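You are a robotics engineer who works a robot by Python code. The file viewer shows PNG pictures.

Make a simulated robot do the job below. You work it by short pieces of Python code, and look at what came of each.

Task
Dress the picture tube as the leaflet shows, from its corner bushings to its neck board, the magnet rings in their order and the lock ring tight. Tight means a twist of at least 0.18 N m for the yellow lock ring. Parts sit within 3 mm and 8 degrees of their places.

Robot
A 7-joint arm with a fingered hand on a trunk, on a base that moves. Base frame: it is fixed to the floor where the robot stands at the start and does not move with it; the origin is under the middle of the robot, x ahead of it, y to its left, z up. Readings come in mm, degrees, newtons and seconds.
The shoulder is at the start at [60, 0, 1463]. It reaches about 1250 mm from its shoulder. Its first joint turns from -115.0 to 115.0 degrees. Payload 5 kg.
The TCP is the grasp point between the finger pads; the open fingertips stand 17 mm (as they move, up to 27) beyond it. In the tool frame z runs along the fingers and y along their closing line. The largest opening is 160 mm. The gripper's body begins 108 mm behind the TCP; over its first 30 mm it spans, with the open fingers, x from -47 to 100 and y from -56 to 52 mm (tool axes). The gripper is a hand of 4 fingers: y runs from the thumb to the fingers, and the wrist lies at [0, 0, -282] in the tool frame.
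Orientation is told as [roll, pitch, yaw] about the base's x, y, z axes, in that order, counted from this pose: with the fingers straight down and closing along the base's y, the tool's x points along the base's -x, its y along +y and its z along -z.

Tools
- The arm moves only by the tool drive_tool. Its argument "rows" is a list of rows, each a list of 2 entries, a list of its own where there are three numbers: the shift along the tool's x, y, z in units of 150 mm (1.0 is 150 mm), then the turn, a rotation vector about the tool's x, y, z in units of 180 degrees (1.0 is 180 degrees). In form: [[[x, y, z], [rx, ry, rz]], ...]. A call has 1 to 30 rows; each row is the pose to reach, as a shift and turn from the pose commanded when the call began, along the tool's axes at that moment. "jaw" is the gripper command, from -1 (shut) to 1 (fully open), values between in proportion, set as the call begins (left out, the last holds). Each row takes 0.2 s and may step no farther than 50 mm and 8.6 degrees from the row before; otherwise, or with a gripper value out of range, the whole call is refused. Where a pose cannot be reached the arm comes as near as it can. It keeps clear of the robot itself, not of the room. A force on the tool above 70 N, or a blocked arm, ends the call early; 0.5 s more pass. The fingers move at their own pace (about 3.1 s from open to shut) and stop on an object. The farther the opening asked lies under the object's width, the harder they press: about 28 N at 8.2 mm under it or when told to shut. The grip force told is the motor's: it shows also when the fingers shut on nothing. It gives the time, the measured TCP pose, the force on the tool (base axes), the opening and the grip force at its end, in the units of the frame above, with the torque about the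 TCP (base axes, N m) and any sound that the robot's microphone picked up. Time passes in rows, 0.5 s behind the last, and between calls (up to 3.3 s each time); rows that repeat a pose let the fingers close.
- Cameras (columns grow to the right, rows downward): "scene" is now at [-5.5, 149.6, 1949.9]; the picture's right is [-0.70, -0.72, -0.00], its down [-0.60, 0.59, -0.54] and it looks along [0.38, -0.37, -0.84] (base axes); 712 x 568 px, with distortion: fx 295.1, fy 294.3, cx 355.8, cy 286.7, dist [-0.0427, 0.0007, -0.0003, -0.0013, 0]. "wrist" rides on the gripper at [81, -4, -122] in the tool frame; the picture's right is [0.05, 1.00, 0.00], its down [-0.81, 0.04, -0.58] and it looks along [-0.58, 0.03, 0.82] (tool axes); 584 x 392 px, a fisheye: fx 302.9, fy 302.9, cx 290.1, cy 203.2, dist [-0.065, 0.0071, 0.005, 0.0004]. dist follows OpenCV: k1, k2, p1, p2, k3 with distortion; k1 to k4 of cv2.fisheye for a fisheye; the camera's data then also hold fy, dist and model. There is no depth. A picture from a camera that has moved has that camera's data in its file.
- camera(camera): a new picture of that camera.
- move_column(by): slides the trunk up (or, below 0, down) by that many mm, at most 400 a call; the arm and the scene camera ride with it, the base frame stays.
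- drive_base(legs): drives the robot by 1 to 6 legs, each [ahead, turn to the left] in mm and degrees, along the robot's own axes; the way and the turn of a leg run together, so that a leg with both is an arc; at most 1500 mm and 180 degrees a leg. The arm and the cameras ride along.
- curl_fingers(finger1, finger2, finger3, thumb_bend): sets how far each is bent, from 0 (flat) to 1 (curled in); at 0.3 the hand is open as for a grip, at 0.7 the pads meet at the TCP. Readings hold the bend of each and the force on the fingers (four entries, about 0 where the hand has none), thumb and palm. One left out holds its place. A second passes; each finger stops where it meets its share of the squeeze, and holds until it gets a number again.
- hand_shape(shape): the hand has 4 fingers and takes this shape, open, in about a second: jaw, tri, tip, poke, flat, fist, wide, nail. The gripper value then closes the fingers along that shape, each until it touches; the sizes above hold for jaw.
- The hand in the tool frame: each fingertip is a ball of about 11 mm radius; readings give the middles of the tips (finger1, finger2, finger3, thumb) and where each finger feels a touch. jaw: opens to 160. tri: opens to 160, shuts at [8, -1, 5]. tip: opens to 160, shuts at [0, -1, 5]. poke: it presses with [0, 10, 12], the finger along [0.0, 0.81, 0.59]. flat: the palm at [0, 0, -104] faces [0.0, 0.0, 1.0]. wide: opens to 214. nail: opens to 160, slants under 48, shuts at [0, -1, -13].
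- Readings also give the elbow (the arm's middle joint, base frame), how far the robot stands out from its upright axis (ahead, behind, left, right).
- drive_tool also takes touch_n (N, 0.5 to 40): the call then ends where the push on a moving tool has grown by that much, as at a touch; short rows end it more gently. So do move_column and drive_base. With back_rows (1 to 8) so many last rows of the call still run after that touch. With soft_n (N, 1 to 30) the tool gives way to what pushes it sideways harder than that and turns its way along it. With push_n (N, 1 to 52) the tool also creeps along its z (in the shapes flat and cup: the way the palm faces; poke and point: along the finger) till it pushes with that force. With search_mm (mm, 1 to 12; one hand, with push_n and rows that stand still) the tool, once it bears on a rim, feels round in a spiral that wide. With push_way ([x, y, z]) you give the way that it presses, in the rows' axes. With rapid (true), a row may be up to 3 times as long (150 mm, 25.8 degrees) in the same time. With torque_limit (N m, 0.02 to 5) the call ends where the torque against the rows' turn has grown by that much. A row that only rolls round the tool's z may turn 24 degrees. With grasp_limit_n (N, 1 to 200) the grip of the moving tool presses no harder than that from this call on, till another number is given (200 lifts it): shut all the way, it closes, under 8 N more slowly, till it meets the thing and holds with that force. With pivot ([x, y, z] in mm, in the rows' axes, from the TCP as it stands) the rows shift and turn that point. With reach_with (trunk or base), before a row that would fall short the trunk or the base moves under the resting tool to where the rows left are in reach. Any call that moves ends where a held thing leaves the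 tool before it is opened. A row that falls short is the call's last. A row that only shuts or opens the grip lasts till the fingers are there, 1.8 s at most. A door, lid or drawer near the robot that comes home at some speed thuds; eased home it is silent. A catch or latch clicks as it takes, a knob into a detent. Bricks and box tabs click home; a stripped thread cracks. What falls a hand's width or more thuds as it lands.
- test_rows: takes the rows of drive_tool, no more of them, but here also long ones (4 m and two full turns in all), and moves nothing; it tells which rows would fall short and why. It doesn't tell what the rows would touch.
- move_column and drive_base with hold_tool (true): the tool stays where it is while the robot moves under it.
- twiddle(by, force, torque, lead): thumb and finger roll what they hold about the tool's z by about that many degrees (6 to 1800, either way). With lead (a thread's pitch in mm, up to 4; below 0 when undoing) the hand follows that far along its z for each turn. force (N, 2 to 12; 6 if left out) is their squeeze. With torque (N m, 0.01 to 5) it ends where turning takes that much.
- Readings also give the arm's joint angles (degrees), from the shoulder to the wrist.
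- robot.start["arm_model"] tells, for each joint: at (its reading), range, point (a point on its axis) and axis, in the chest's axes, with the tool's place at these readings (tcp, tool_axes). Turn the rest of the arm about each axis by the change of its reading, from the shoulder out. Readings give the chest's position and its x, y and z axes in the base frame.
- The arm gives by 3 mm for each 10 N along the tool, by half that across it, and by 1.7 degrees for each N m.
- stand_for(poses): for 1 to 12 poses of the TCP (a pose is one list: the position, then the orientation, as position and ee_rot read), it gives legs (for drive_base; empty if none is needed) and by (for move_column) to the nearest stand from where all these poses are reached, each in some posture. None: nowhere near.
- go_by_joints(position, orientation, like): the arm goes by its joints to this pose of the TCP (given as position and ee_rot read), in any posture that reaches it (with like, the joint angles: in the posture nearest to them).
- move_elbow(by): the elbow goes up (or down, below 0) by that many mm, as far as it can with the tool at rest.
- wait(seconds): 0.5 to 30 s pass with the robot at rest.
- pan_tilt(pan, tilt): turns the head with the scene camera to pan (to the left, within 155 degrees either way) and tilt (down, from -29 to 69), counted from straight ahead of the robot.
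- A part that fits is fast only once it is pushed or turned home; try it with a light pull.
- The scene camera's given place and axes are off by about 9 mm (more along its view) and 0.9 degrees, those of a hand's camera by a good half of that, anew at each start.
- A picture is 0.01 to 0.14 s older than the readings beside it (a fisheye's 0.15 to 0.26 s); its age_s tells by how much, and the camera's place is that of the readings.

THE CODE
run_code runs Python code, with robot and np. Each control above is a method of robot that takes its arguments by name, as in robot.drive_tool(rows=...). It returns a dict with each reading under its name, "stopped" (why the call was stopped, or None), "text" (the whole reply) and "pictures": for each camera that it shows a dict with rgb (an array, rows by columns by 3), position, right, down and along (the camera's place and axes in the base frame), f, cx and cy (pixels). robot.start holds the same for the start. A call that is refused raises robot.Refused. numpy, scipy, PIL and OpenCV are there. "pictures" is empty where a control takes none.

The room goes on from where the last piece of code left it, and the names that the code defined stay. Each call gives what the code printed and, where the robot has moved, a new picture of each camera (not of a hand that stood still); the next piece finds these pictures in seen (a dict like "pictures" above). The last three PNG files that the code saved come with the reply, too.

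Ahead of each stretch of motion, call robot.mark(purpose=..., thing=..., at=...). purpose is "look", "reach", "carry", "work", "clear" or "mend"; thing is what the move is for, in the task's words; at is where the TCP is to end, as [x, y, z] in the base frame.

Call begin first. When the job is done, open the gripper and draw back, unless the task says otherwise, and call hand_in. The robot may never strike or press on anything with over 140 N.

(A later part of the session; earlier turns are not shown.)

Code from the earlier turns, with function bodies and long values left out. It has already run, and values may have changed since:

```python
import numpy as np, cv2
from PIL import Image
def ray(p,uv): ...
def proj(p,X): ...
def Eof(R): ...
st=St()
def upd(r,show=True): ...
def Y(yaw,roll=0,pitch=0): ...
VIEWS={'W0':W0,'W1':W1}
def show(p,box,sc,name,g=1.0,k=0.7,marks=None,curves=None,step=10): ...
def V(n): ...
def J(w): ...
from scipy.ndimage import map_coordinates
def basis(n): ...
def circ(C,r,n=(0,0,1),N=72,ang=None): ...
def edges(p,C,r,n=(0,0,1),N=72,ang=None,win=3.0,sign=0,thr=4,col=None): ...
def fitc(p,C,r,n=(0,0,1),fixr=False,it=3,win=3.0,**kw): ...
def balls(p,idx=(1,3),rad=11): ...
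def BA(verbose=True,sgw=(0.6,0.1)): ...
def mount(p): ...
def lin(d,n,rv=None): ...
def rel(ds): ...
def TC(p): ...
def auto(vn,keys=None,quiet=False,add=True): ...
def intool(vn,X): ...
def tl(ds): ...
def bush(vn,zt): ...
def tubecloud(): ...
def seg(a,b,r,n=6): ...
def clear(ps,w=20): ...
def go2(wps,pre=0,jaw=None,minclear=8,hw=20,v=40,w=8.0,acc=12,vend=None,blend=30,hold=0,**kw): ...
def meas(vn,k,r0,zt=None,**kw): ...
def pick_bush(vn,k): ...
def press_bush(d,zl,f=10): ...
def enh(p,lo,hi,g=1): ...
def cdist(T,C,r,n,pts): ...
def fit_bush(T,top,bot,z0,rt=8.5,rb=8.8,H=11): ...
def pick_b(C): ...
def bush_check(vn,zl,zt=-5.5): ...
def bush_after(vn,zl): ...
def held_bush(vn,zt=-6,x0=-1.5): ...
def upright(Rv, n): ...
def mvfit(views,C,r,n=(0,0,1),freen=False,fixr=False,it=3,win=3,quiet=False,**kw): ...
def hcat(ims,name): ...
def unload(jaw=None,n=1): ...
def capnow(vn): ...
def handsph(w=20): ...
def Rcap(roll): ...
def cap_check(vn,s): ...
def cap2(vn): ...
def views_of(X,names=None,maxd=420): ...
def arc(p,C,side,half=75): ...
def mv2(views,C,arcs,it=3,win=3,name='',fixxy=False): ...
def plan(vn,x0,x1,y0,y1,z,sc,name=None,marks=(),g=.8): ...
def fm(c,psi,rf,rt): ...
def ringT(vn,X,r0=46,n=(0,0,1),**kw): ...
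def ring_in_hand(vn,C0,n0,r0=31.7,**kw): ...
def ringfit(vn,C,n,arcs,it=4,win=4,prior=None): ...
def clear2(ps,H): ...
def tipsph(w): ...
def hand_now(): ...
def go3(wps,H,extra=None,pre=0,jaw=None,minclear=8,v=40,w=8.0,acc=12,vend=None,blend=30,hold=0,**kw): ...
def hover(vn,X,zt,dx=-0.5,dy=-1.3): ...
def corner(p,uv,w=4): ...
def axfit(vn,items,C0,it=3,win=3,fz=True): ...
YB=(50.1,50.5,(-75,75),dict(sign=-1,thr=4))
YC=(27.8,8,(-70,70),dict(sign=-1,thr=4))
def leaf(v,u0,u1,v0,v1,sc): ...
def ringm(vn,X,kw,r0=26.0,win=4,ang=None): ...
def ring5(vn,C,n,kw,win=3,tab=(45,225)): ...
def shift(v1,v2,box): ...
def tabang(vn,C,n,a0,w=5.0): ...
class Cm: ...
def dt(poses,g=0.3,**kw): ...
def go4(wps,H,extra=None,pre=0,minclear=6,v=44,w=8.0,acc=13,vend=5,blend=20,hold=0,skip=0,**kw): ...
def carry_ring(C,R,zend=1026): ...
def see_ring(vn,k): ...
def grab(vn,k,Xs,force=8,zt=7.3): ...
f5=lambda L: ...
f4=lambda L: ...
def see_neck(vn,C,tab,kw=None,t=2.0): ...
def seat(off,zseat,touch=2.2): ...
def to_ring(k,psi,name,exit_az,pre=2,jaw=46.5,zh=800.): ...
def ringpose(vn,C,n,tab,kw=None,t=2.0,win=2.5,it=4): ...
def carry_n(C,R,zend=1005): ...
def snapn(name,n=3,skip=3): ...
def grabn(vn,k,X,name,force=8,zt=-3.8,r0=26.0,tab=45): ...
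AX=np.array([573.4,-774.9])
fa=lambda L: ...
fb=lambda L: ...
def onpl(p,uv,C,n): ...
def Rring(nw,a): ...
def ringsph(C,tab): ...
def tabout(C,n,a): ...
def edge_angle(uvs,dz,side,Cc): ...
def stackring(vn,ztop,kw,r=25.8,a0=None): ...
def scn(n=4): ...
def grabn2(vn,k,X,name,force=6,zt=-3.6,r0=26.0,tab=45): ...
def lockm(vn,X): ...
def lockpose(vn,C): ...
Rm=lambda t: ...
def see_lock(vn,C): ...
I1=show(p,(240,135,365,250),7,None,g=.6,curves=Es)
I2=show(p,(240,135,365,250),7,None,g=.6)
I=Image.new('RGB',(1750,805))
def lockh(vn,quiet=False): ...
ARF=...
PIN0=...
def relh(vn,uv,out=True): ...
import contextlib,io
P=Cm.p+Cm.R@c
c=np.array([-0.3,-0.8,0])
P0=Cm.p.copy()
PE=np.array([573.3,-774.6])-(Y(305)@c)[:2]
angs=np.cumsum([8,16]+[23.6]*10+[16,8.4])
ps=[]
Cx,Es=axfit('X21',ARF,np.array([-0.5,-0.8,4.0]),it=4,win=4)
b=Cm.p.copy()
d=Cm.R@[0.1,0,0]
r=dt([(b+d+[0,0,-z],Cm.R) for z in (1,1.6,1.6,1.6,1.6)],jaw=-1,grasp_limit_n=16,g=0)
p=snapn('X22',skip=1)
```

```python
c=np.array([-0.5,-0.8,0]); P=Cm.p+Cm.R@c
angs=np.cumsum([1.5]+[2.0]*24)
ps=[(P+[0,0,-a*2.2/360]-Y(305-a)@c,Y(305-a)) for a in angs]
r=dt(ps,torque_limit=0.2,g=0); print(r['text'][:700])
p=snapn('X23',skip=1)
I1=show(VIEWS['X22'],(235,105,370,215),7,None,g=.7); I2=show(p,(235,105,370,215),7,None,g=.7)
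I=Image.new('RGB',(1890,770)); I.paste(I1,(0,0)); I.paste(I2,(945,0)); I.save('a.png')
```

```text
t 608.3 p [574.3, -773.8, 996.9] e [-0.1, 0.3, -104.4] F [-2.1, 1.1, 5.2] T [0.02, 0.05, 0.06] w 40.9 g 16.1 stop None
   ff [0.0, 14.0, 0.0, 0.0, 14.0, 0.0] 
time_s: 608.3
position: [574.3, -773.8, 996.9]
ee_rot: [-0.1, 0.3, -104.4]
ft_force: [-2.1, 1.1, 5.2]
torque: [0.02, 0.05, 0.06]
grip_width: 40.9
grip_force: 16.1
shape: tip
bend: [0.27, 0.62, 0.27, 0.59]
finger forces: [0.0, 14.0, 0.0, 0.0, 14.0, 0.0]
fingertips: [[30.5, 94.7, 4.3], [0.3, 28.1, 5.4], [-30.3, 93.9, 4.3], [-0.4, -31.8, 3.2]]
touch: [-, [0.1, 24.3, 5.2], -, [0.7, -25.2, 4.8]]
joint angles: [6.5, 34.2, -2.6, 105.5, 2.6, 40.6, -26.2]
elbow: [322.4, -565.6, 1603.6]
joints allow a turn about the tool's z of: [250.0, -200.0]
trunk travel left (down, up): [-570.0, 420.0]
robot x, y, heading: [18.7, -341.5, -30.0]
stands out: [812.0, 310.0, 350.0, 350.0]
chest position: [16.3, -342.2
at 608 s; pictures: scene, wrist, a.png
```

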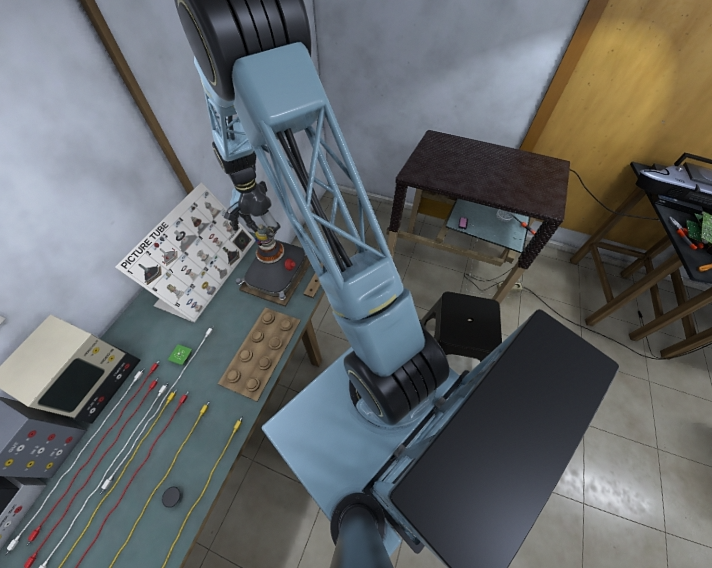

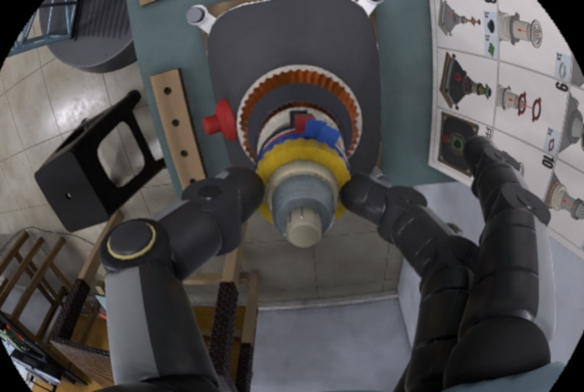

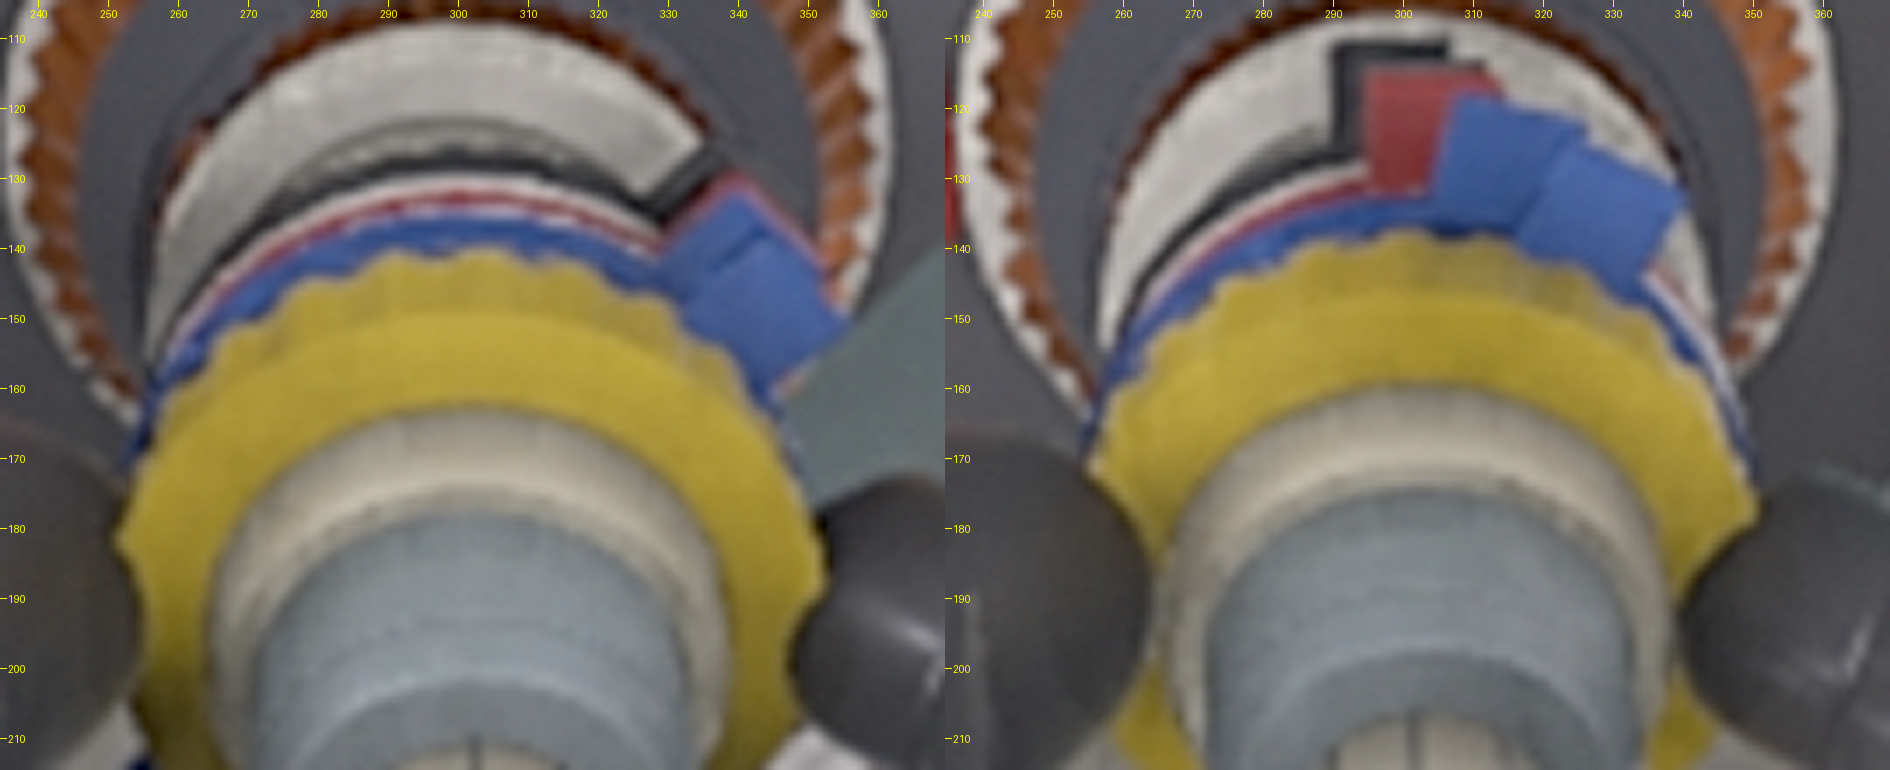

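```python
def knurl(vn,uv,N=None):
    p=VIEWS[vn]; tp,tR=p['tp'],p['tR']; nt=tR.T@[0,0,-1.]; T=TC(p)
    with contextlib.redirect_stdout(io.StringIO()):
        Ca,_=relh(vn,uv)
        C,Es=axfit(vn,[(25.3,0,(-55,55),dict(thr=2)),(18.1,0,(-80,80),dict(col=[1,.5,-1.5],thr=4))],Ca-nt*(ZT.get(vn,991.5)-942.3),it=3,win=4,fz=False)
    E=edges(T,C+nt*10,25.8,nt,ang=(-42,42),N=170,win=3.5,col=[-1,-1,1.5],thr=4)
    d=ray(T,E); o=T['position']; P0=C+nt*10; X=o+d*(((P0-o)@nt)/(d@nt))[:,None]-P0
    Xw=X@tR.T; az=np.degrees(np.arctan2(Xw[:,1],Xw[:,0])); at=np.degrees(np.arctan2(X[:,1],X[:,0])); rr=np.linalg.norm(X,axis=1)
    rr=rr-np.polyval(np.polyfit(at,rr,2),at); rr=np.clip(rr,-.7,.7)
    if N is None: return {n:round(float(abs((rr*np.exp(1j*n*np.radians(at))).mean())),3) for n in (20,22,24,26,28,30,32)}
    zw=(rr*np.exp(1j*N*np.radians(az))).mean(); zt=(rr*np.exp(1j*N*np.radians(at))).mean()
    print(vn,'psi',round(Eof(tR)[2]%360,1),'world phase',round(np.degrees(np.angle(zw))/N%(360/N),1),'tool phase',round(np.degrees(np.angle(zt))/N%(360/N),1),'amp',round(abs(zw),2))
ZT={'X9':996,'X10':994.4,'X11':994,'X12':994,'X13':992,'X14':992,'X15':992.5,'X16':992.5,'X17':992.5}
UV={**PIN0,'X14':(306,245),'X15':(306,245),'X16':(305,240),'X17':(305,245),'X18':(306,247),'X19':(306,248),'X20':(306,248),'X21':(304,235),'X22':(304,238),'X23':(304,234)}
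print(knurl('X21',UV['X21']),knurl('X19',UV['X19']))
for v in ['X10','X11','X12','X13','X14','X15','X16','X17','X18','X19','X20','X21','X22','X23']: knurl(v,UV[v],24)
```

```text
{20: 0.006, 22: 0.108, 24: 0.165, 26: 0.116, 28: 0.017, 30: 0.041, 32: 0.015} {20: 0.022, 22: 0.121, 24: 0.179, 26: 0.126, 28: 0.023, 30: 0.029, 32: 0.004}
X10 psi 110.4 world phase 8.3 tool phase 12.1 amp 0.17
X11 psi 70.5 world phase 10.2 tool phase 0.3 amp 0.14
X12 psi 70.1 world phase 7.5 tool phase 2.6 amp 0.13
X13 psi 153.9 world phase 1.3 tool phase 2.6 amp 0.16
X14 psi 66.1 world phase 3.5 tool phase 2.6 amp 0.13
X15 psi 19.0 world phase 2.2 tool phase 1.8 amp 0.07
X16 psi 345.8 world phase 3.2 tool phase 12.6 amp 0.12
X17 psi 345.5 world phase 2.3 tool phase 13.2 amp 0.09
X18 psi 131.2 world phase 14.5 tool phase 11.7 amp 0.15
X19 psi 32.3 world phase 5.7 tool phase 11.6 amp 0.18
X20 psi 20.6 world phase 6.2 tool phase 14.4 amp 0.16
X21 psi 305.0 world phase 6.7 tool phase 13.3 amp 0.16
X22 psi 305.0 world phase 5.5 tool phase 14.5 amp 0.17
X23 psi 255.6 world phase 5.5 tool phase 10.1 amp 0.17
at 608 s; pictures: none, as the robot has not moved
```

```python
robot.mark(purpose='mend',thing='magnet rings, tabs in line',at=[573.4,-774.6,983])
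Cm.p=st.p+[0.3,-0.15,-1.5]; Cm.R=Y(255.6); P0=Cm.p.copy(); PE=np.array([573.5,-774.6])
ps=[(P0+[0,0,1],Cm.R),(P0+[0,0,1.3],Cm.R),(P0+[0,0,1.3],Cm.R),(np.r_[PE,992],Y(261)),(np.r_[PE,986],Y(269)),(np.r_[PE,983],Y(277)),(np.r_[PE,982.5],Y(283))]
r=dt(ps,jaw=J(58),g=0); print(r['fingertips'])
p=snapn('X24',skip=1); Ca,_=relh('X24',(305,260)); knurl('X24',(305,260),24)
T=TC(p); nt=st.R.T@[0,0,-1.]; psi=st.r['ee_rot'][2]%360
cur=[proj(T,tabout(Ca-nt*(z-942.3),nt,psi-180-85.5)) for z in (963.5,)]
show(p,(250,100,390,215),9,'a.png',g=.7,curves=cur)
```

```text
t 610.3 p [573.2, -775.9, 982.0] e [0.1, 0.2, -77.2] F [0.0, 0.7, 0.5] T [0.02, -0.01, 0.02] w 57.5 g 0.0 stop None
   ff [0.0, 0.0, 0.0, 0.0, 0.0, 0.0] 
[[30.1, 124.5, -14.2], [-0.8, 39.3, 5.1], [-29.6, 124.6, -15.5], [-0.2, -42.5, 3.6]]
X24 TCP z by picture 982.5 reading 982.0 axis [0.37, 0.28, -3.0] ring top 933.6 0.16
X24 psi 282.8 world phase 3.8 tool phase 9.0 amp 0.18
at 610 s; pictures: scene, wrist, a.png
```

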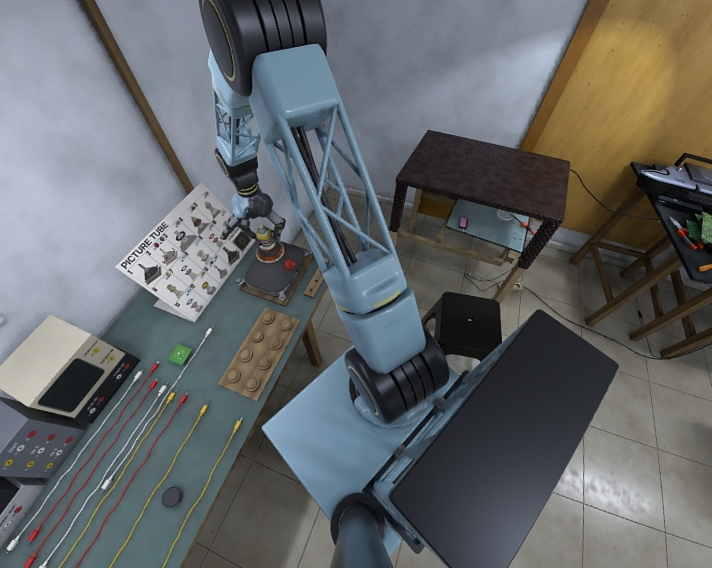

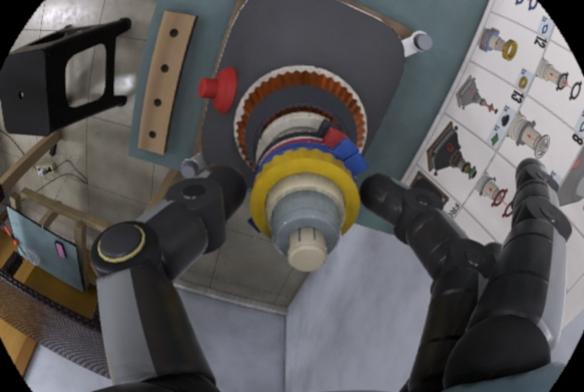

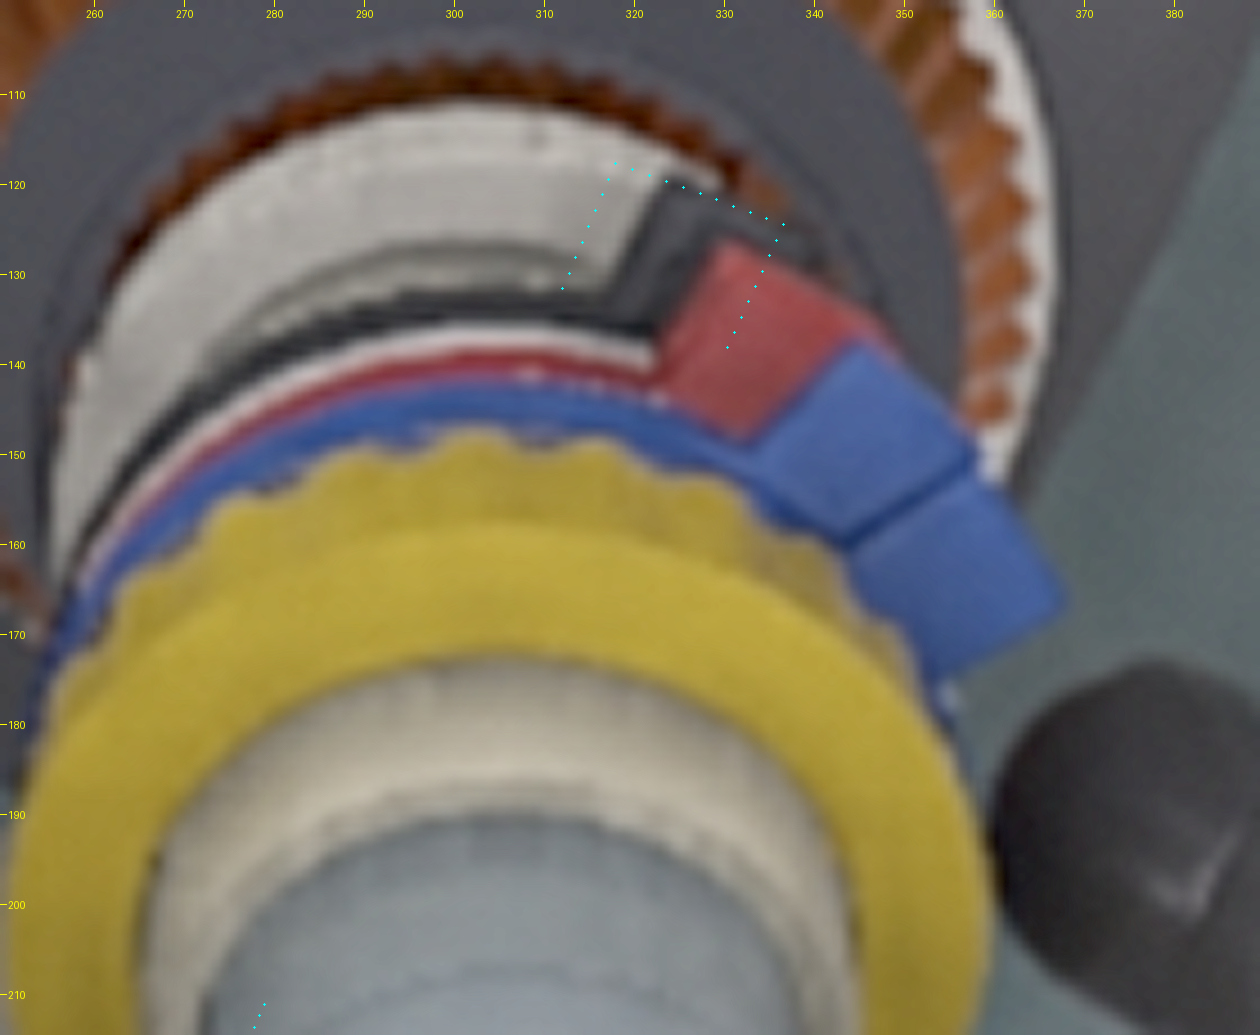

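```python
axr=(st.p+st.R@np.array([0.37,0.28,0]))[:2]; print(axr,Cm.p)
c=np.array([0,-0.6,0]); A0=np.r_[axr*0.7+0.3*AX+(Cm.p-st.p)[:2]*0.5,982.6]
angs=283+np.cumsum([4,6,6,6,6,6,5,4,3,1.5]); print(angs[-1])
ps=[(A0-Y(a)@c,Y(a)) for a in angs]
r=dt(ps,torque_limit=0.15,g=0); print(r['fingertips'],r['touch'])
p=snapn('X25',skip=1); Ca,_=relh('X25',(305,260)); knurl('X25',(305,260),24)
T=TC(p); nt=st.R.T@[0,0,-1.]; psi=st.r['ee_rot'][2]%360
cur=[proj(T,tabout(Ca-nt*(z-942.3),nt,psi-180-85.5)) for z in (963.5,982)]
show(p,(225,110,390,240),8,'a.png',g=.7,curves=cur)
```

```text
[ 573.4 -775.5] [ 573.5 -774.6  982.5]
330.5
t 612.8 p [574.1, -775.8, 981.6] e [0.1, 0.0, -29.8] F [0.2, -2.5, 0.3] T [0.0, -0.06, -0.01] w 60.1 g 5.3 stop None
   ff [0.1, 0.0, 0.0, 0.1, 0.1, 0.0] 
Traceback (most recent call last):
  File "code286", line 6, in <module>
    r=dt(ps,torque_limit=0.15,g=0); print(r['fingertips'],r['touch'])
                                                          ~^^^^^^^^^
KeyError: 'touch'
at 613 s; pictures: scene, wrist
```

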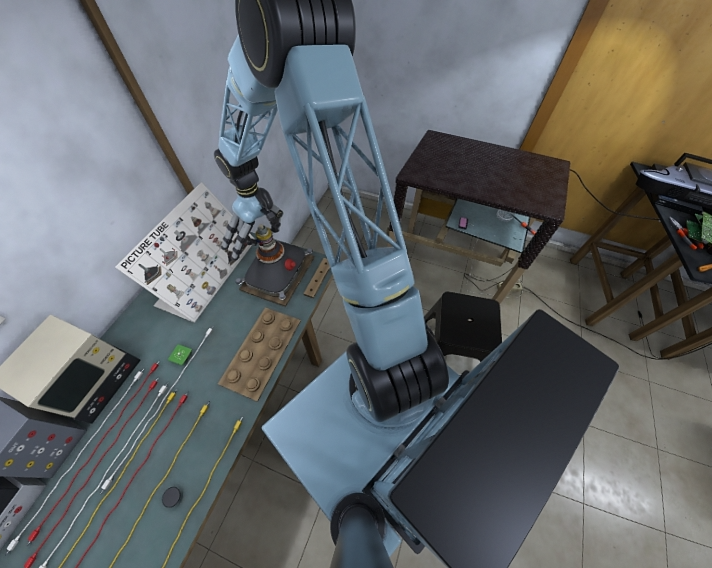

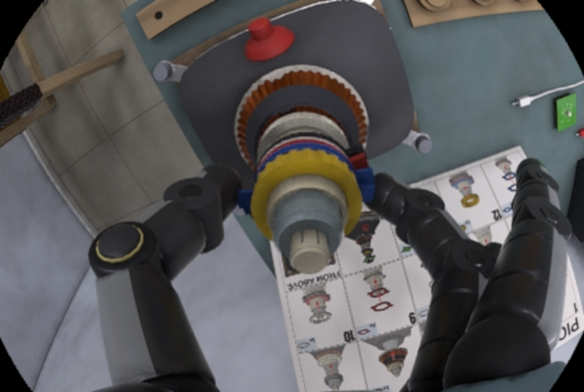

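```python
print(st.r['text'][:600])
p=snapn('X25',skip=1); Ca,_=relh('X25',(308,261)); knurl('X25',(308,261),24)
T=TC(p); nt=st.R.T@[0,0,-1.]; psi=st.r['ee_rot'][2]%360
cur=[proj(T,tabout(Ca-nt*(z-942.3),nt,psi-180-85.5)) for z in (963.5,982)]
show(p,(215,120,405,240),8,'a.png',g=.6,curves=cur)
```

```text
time_s: 612.8
position: [574.1, -775.8, 981.6]
ee_rot: [0.1, 0.0, -29.8]
ft_force: [0.2, -2.5, 0.3]
torque: [0.0, -0.06, -0.01]
grip_width: 60.1
grip_force: 5.3
shape: tip
bend: [0.02, 0.55, 0.01, 0.55]
finger forces: [0.1, 0.0, 0.0, 0.1, 0.1, 0.0]
fingertips: [[29.7, 123.4, -14.6], [-0.1, 40.3, 7.3], [-29.6, 124.6, -15.5], [0.1, -44.4, 4.3]]
joint angles: [20.4, 36.4, 15.4, 105.9, -14.2, 39.5, -86.9]
elbow: [284.2, -621.4, 1594.4]
joints allow a turn about the tool's z of: [320.0, -120.0]
trunk travel left (down, up): [-570.0, 420.0]
robot x, y, heading: [18.8, -341.5, -30.0]
stands out: [756
X25 TCP z by picture 981.0 reading 981.6 axis [1.66, 1.03, -3.0] ring top 942.3 0.19
X25 psi 330.2 world phase 0.2 tool phase 15.0 amp 0.15
at 614 s; pictures: a.png
```

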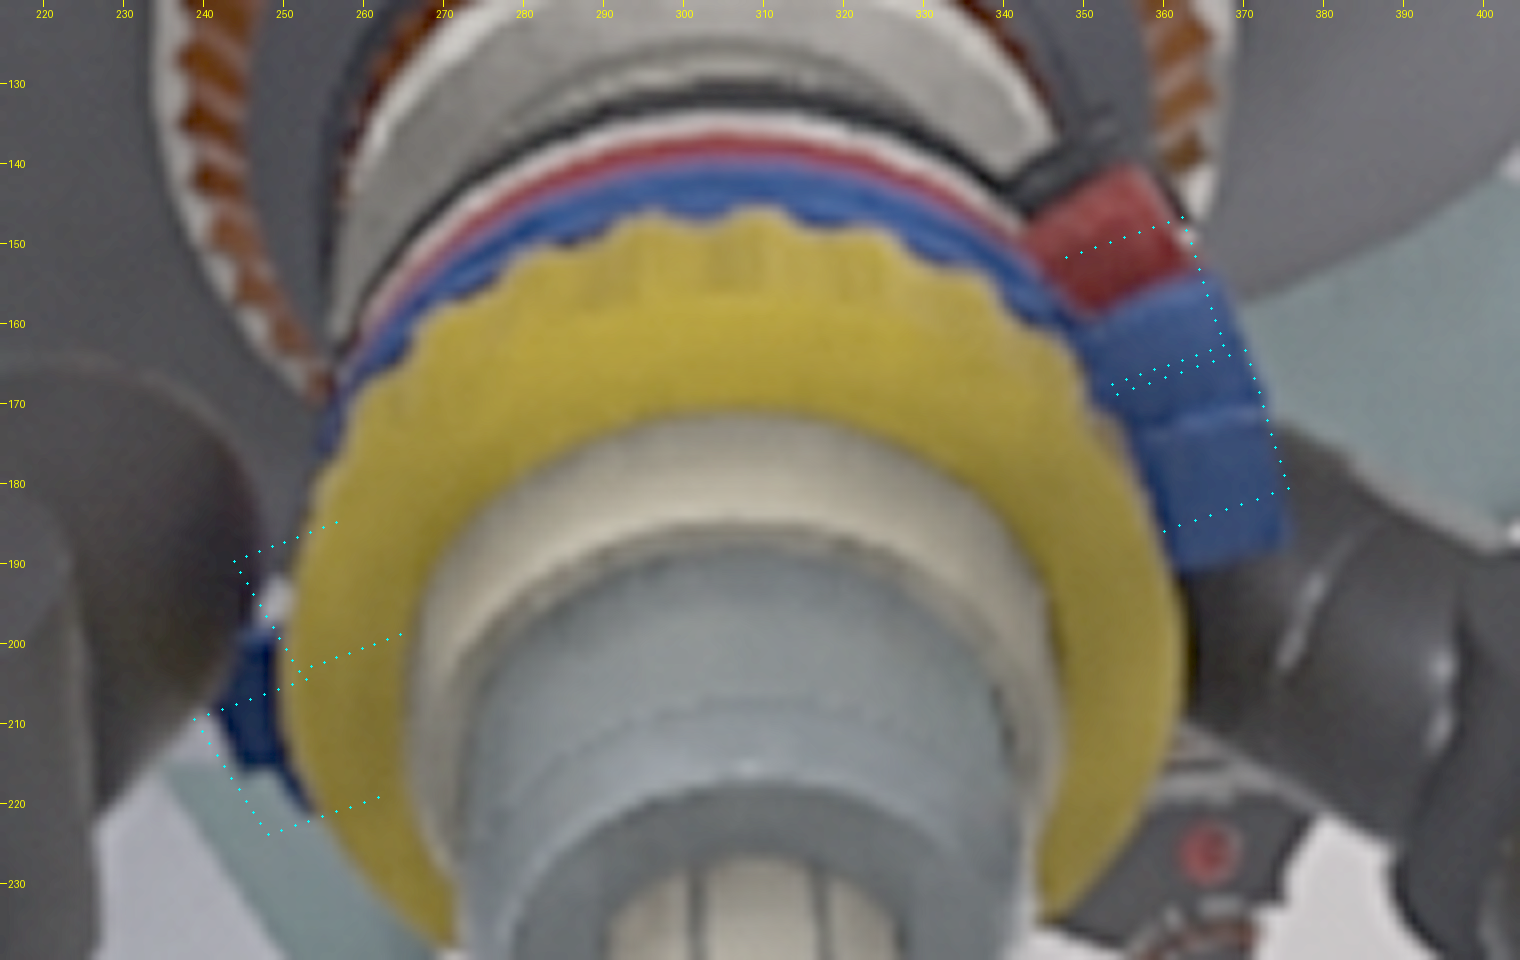

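```python
robot.mark(purpose='reach',thing='yellow lock ring',at=[573,-774.5,990])
r=upd(robot.hand_shape(shape='nail'))
p=snapn('X26',skip=1); Ca,_=relh('X26',(308,261)); knurl('X26',(308,261),24)
Cm.p=st.p.copy(); Cm.R=st.R.copy(); P0=Cm.p.copy(); c=np.array([-0.7,-0.1,0]); PE=np.array([573.0,-774.4])-(Y(385)@c)[:2]
zs=[985,992,1000,1006,1010,1012,1013,1013,1013,1013,1013,1012,1008,1002,997,995]
fs=[.02,.08,.17,.28,.4,.52,.64,.75,.85,.93,.98,1,1,1,1,1]
ps=[(np.r_[P0[:2]+(PE-P0[:2])*min(1,2*f),z],Y(330.2+54.8*f)) for z,f in zip(zs,fs)]
r=dt(ps,jaw=J(46.5),g=0); print(r['fingertips'],r['joint angles'])
p=snapn('X27',skip=1); relh('X27',(305,238)); knurl('X27',(305,238),24); Cx,Es=axfit('X27',ARF,np.array([-0.8,-0.2,2.5]),it=4,win=4); print(st.p+st.R@Cx)
show(p,(225,100,385,265),6,'a.png',g=.7,curves=Es)
show(VIEWS['X26'],(215,120,405,240),7,'b.png',g=.6)
```

```text
t 614.4 p [573.8, -775.3, 982.1] e [0.1, 0.0, -29.9] F [-0.5, -0.3, 0.1] T [-0.01, -0.01, -0.02] w 158.7 g 0.0 stop None
X26 TCP z by picture 982.3 reading 982.1 axis [0.31, 0.67, -3.0] ring top 991.3 0.17
X26 psi 330.1 world phase 8.9 tool phase 6.2 amp 0.17
t 618.1 p [571.9, -774.5, 994.8] e [-0.1, 0.1, 25.2] F [0.4, -0.3, 0.1] T [-0.02, 0.01, 0.01] w 47.9 g 0.1 stop None
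   ff [0.0, 0.0, 0.0, 0.0, 0.1, 0.0] 
[[29.7, 121.1, -12.5], [0.8, 34.2, -12.2], [-30.5, 123.4, -13.1], [0.3, -36.1, -14.5]] [30.7, 37.6, 29.2, 106.1, -26.1, 42.9, -132.2]
X27 TCP z by picture 996.0 reading 994.8 axis [-1.73, 0.67, -3.0] ring top 991.4 0.14
X27 psi 25.2 world phase 8.1 tool phase 2.1 amp 0.17
X27 axis [-1.24, -0.12, 3.64] res 0.3 [31, 37, 30, 40]
[ 573.1 -774.1  991.2]
at 618 s; pictures: scene, wrist, a.png, b.png
```

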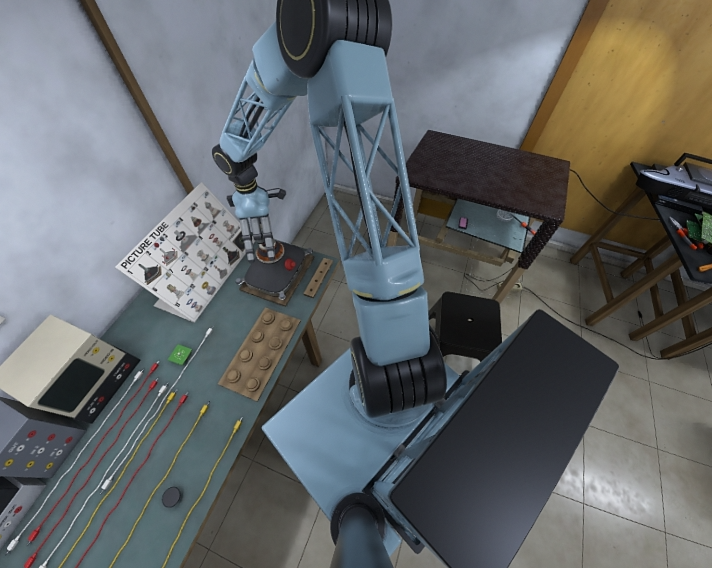

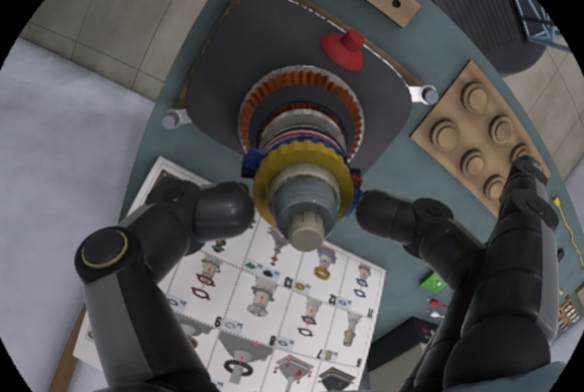

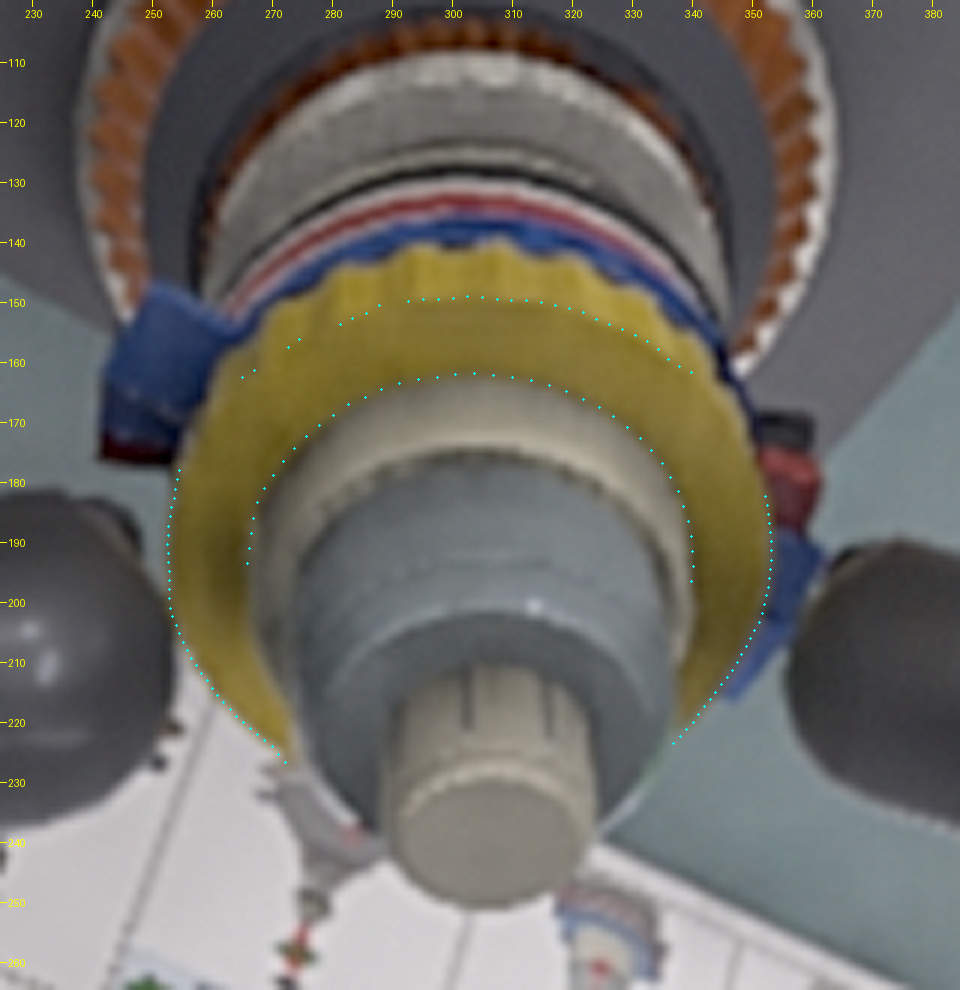

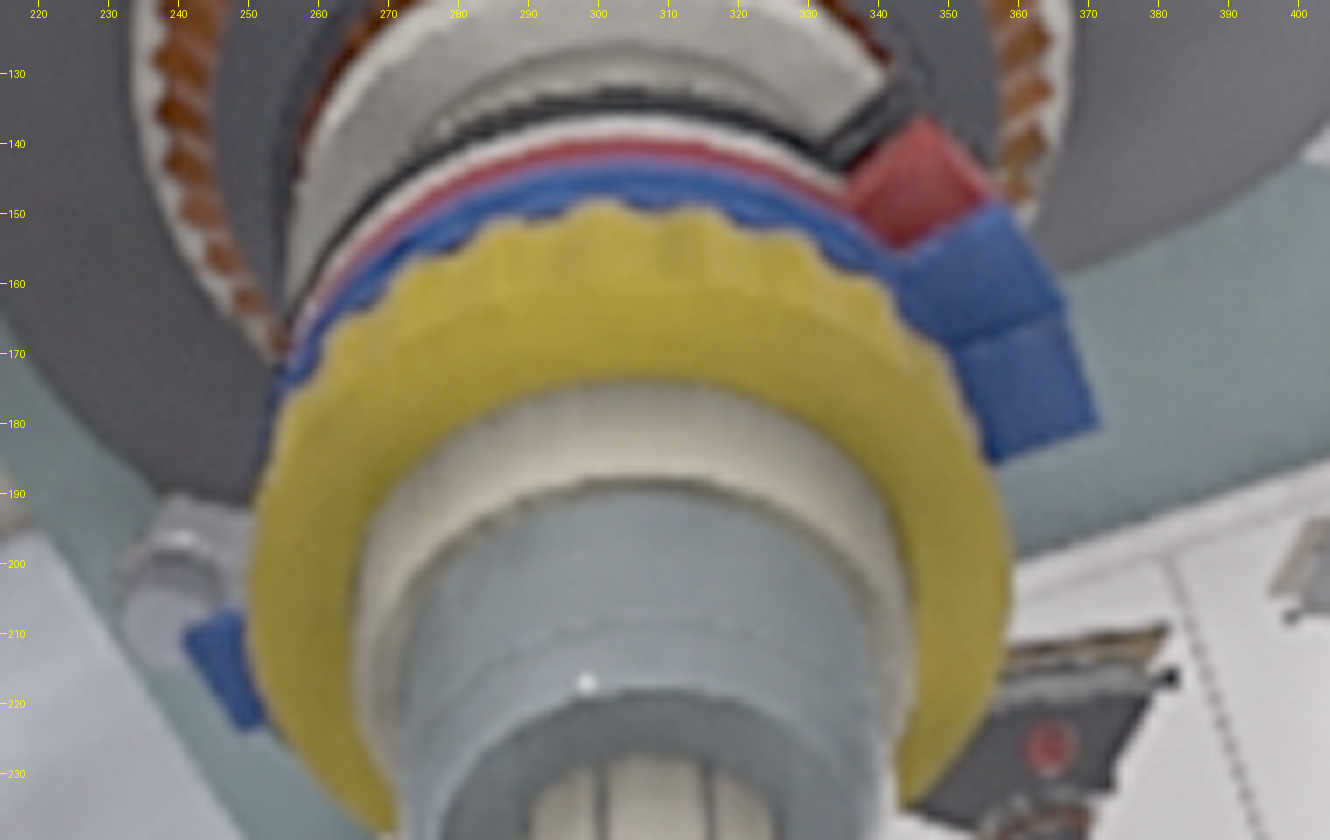

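```python
robot.mark(purpose='work',thing='yellow lock ring',at=[573,-774.5,988])
d=np.array([-0.5,0.1,0]); b=Cm.p.copy(); print(b)
r=dt([(b+Cm.R@(d*f+[0,0,z]),Cm.R) for f,z in ((.8,3),(1,5.8),(1,6.8))],g=0)
r=dt([(Cm.p,Cm.R)]*3,jaw=-1,grasp_limit_n=20,g=0); print(r['fingertips'],r.get('touch'))
p=snapn('X28',skip=1); Ca,_=relh('X28',(306,249)); knurl('X28',(306,249),24)
assert r['finger forces'][1]>6 and 35<r['grip_width']<44
c=np.array([-0.6,0.1,-3]); P=Cm.p+Cm.R@c; P[:2]=0.5*(P[:2]+(st.p+st.R@c)[:2])
angs=np.cumsum([3]+[4.7]*9)
ps=[(P+[0,0,-0.5-a*2.2/360]-Y(385-a)@c,Y(385-a)) for a in angs]
r=dt(ps,torque_limit=0.2,g=0); print(r['fingertips'],r.get('touch'))
p=snapn('X29',skip=1); relh('X29',(306,249)); knurl('X29',(306,249),24)
I1=show(VIEWS['X28'],(235,115,375,235),6,None,g=.7); I2=show(p,(235,115,375,235),6,None,g=.7)
I=Image.new('RGB',(1680,720)); I.paste(I1,(0,0)); I.paste(I2,(840,0)); I.save('a.png')
```

```text
[ 572.3 -774.6  995. ]
t 618.9 p [572.7, -775.0, 988.7] e [0.0, 0.2, 25.2] F [-0.3, -0.2, -0.1] T [-0.02, -0.01, -0.02] w 47.9 g 0.0 stop None
   ff [0.0, 0.1, 0.0, 0.1, 0.0, 0.0] 
t 620.4 p [572.6, -774.9, 989.2] e [-0.1, 0.1, 25.1] F [0.3, -0.2, 3.4] T [0.03, 0.01, -0.04] w 40.4 g 12.4 stop None
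   ff [0.0, 8.8, 0.0, 0.0, 9.0, 0.0] 
[[30.0, 113.8, -5.4], [0.3, 31.2, -12.2], [-30.3, 116.6, -7.7], [-0.6, -32.7, -13.8]] [None, [2.0, 25.1, -3.2], None, [-4.8, -24.2, -2.1]]
X28 TCP z by picture 989.5 reading 989.2 axis [-1.34, 0.87, -3.0] ring top 990.8 0.17
X28 psi 25.1 world phase 8.7 tool phase 1.4 amp 0.16
t 621.6 p [572.1, -775.2, 989.4] e [0.1, 0.1, 17.9] F [0.1, 0.1, 2.2] T [0.07, 0.01, -0.14] w 39.1 g 19.4 stop stopped in row 4: the torque grew by the amount asked; the commanded pose is now the measured one
   ff [0.0, 17.6, 0.1, 0.0, 16.1, 0.1] 
[[30.7, 99.9, 1.8], [0.3, 31.2, -12.2], [-29.9, 102.3, 0.3], [-0.6, -32.7, -13.8]] [None, [1.5, 24.3, -1.1], None, [-0.9, -24.5, -1.1]]
X29 TCP z by picture 989.9 reading 989.4 axis [-1.15, 0.7, -3.0] ring top 990.7 0.18
X29 psi 17.9 world phase 4.9 tool phase 13.0 amp 0.15
at 622 s; pictures: scene, wrist, a.png
```

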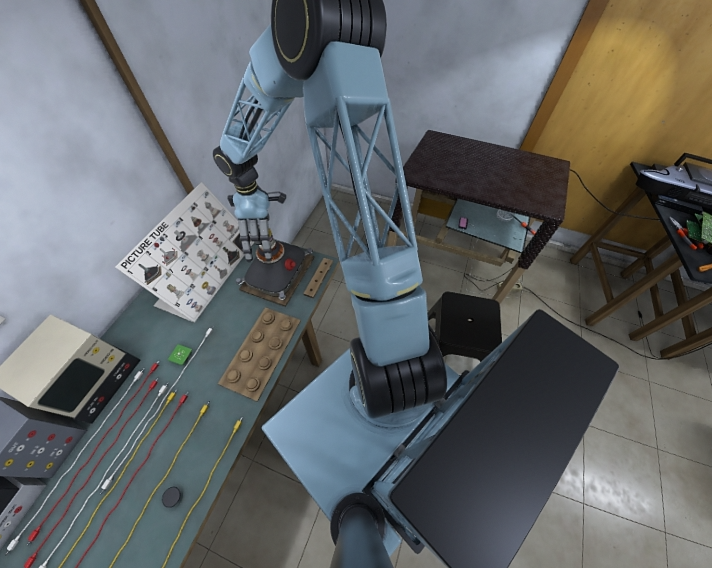

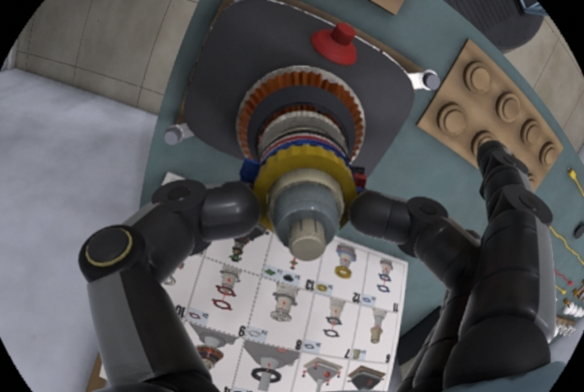

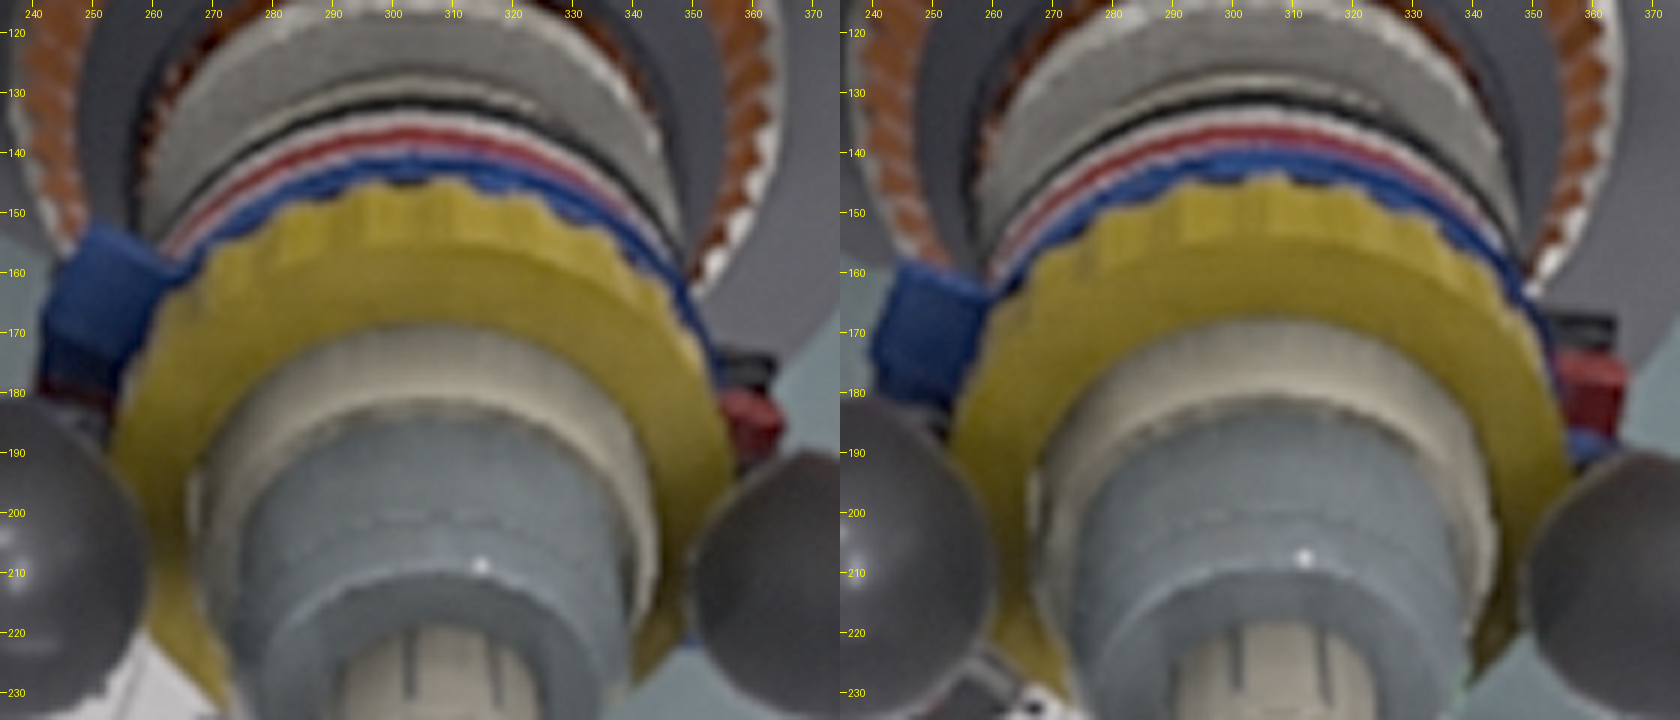

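```python
c=np.array([-0.8,0.4,-3]); Cm.p=st.p+[0,0,-0.65]; Cm.R=Y(377.9); P=Cm.p+Cm.R@c
angs=[1.2,2.4,3.6,4.6,5.4,6,6,6]
ps=[(P-Y(377.9-a)@c,Y(377.9-a)) for a in angs]
r=dt(ps,torque_limit=0.42,g=0); print(r['fingertips'],r.get('touch'))
p=snapn('X30',skip=1); knurl('X30',(306,249),24)
I1=show(VIEWS['X29'],(235,115,375,235),6,None,g=.7); I2=show(p,(235,115,375,235),6,None,g=.7)
I=Image.new('RGB',(1680,720)); I.paste(I1,(0,0)); I.paste(I2,(840,0)); I.save('a.png')
```

```text
t 624.5 p [572.1, -775.3, 989.5] e [0.2, -0.1, 12.6] F [-0.4, 0.0, 0.5] T [0.01, -0.02, 0.3] w 38.9 g 20.5 stop None
   ff [0.0, 17.2, 0.1, 0.0, 16.0, 0.0] 
[[30.1, 95.0, 5.3], [0.3, 31.2, -12.2], [-30.5, 94.5, 3.5], [-0.6, -32.7, -13.8]] [None, [-2.6, 24.8, -1.7], None, [3.1, -24.9, -1.2]]
X30 psi 12.6 world phase 1.0 tool phase 11.6 amp 0.16
at 625 s; pictures: scene, wrist, a.png
```

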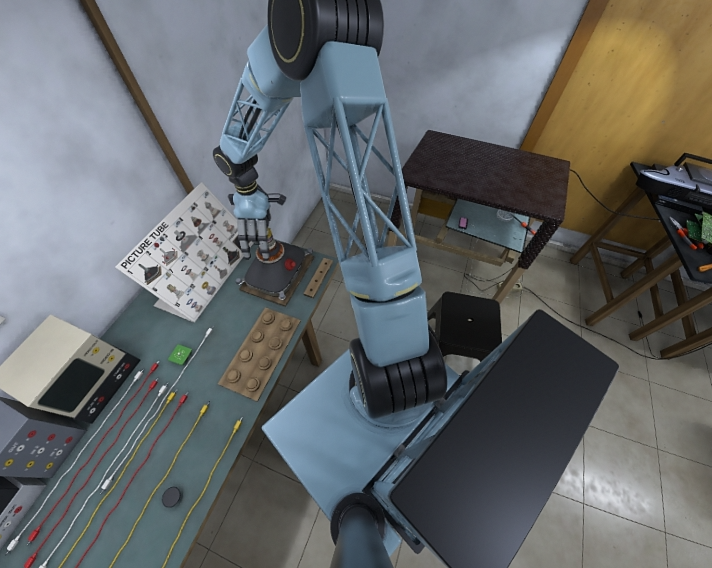

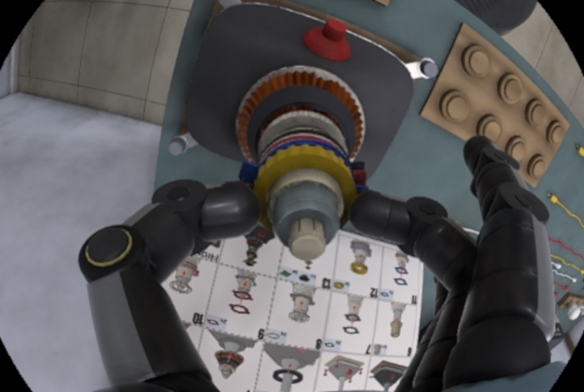

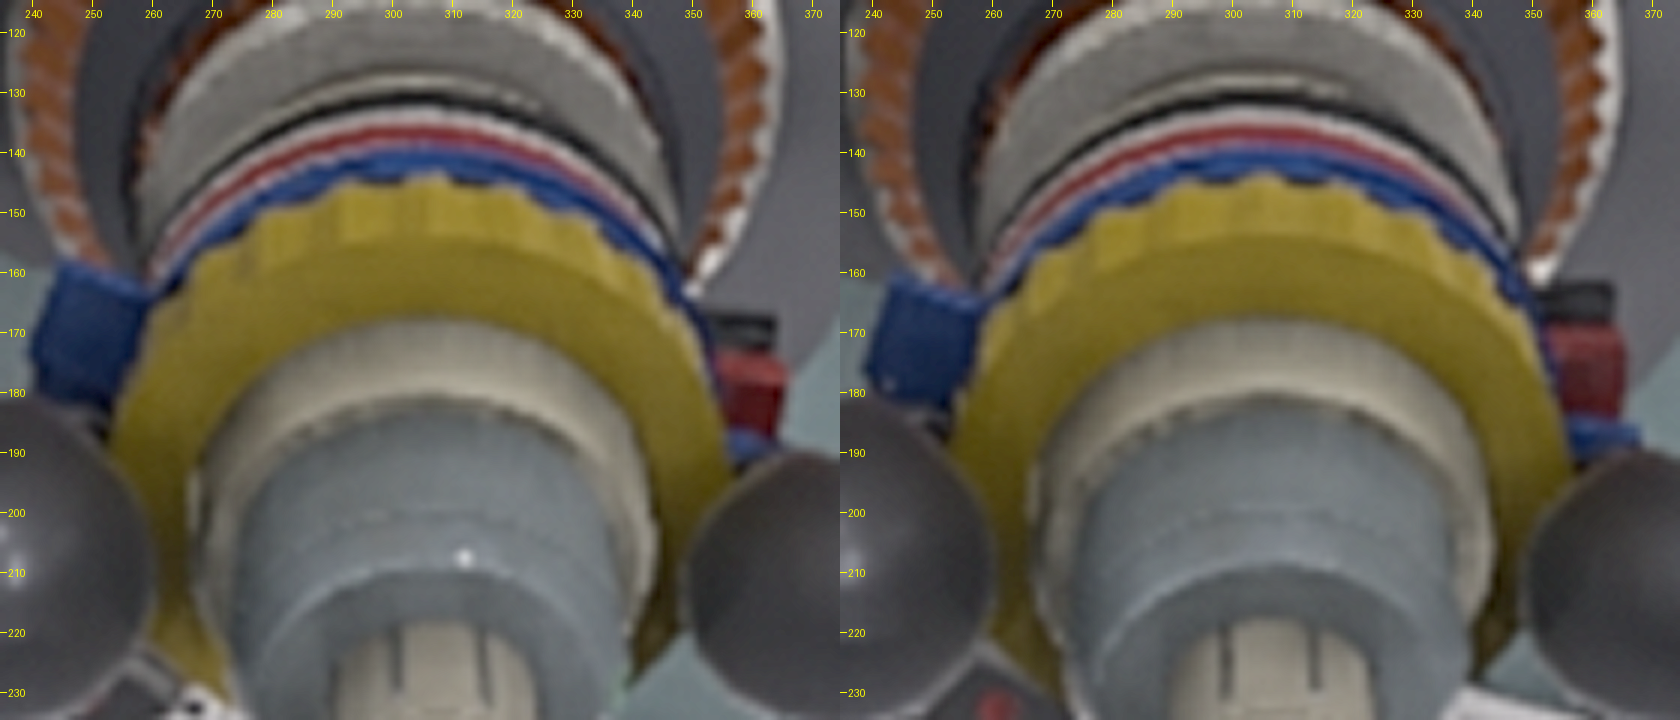

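```python
UV.update({'X24':(305,260),'X25':(308,261),'X26':(308,261),'X27':(305,238),'X28':(306,249),'X29':(306,249),'X30':(306,249),'W4':(304,262),'R9':(306,264)})
def unwrap(vn,prof,az0,az1,sc=6):
    p=VIEWS[vn]; tp,tR=p['tp'],p['tR']; nt=tR.T@[0,0,-1.]; T=TC(p)
    with contextlib.redirect_stdout(io.StringIO()): Ca,_=axfit(vn,[YB,YC],[*(tR.T@np.r_[AX-tp[:2],942-tp[2]])[:2],tp[2]-942.3],fz=False)
    az=np.radians(np.arange(az1,az0,-1/sc)); rows=[]
    for r_,z in prof:
        W=np.c_[r_*np.cos(az),r_*np.sin(az),np.full(len(az),z-942.3)]; uv=proj(T,Ca+W@tR)
        rows.append(np.stack([map_coordinates(p['rgb'][...,k].astype(float),uv[:,::-1].T,order=3) for k in range(3)],1))
    return np.clip(np.array(rows),0,255)
prof=[(r_,891.8) for r_ in np.arange(52,38,-.25)]+[(27.8,z) for z in np.arange(930,950,.4)]+[(r_,950) for r_ in np.arange(27.8,22,-.3)]+[(26,z) for z in np.arange(956,993,.4)]
ims=[unwrap(v,prof,70,200) for v in ('W4','R9','X21','X24','X25','X26')]
I=Image.fromarray((255*(np.vstack([np.vstack([m,np.zeros((4,)+m.shape[1:])]) for m in ims])/255)**.7).astype(np.uint8)); I=I.resize((I.width*2,I.height)); I.save('a.png'); print(I.size)
```

```text
(1560, 1338)
at 625 s; pictures: a.png
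```

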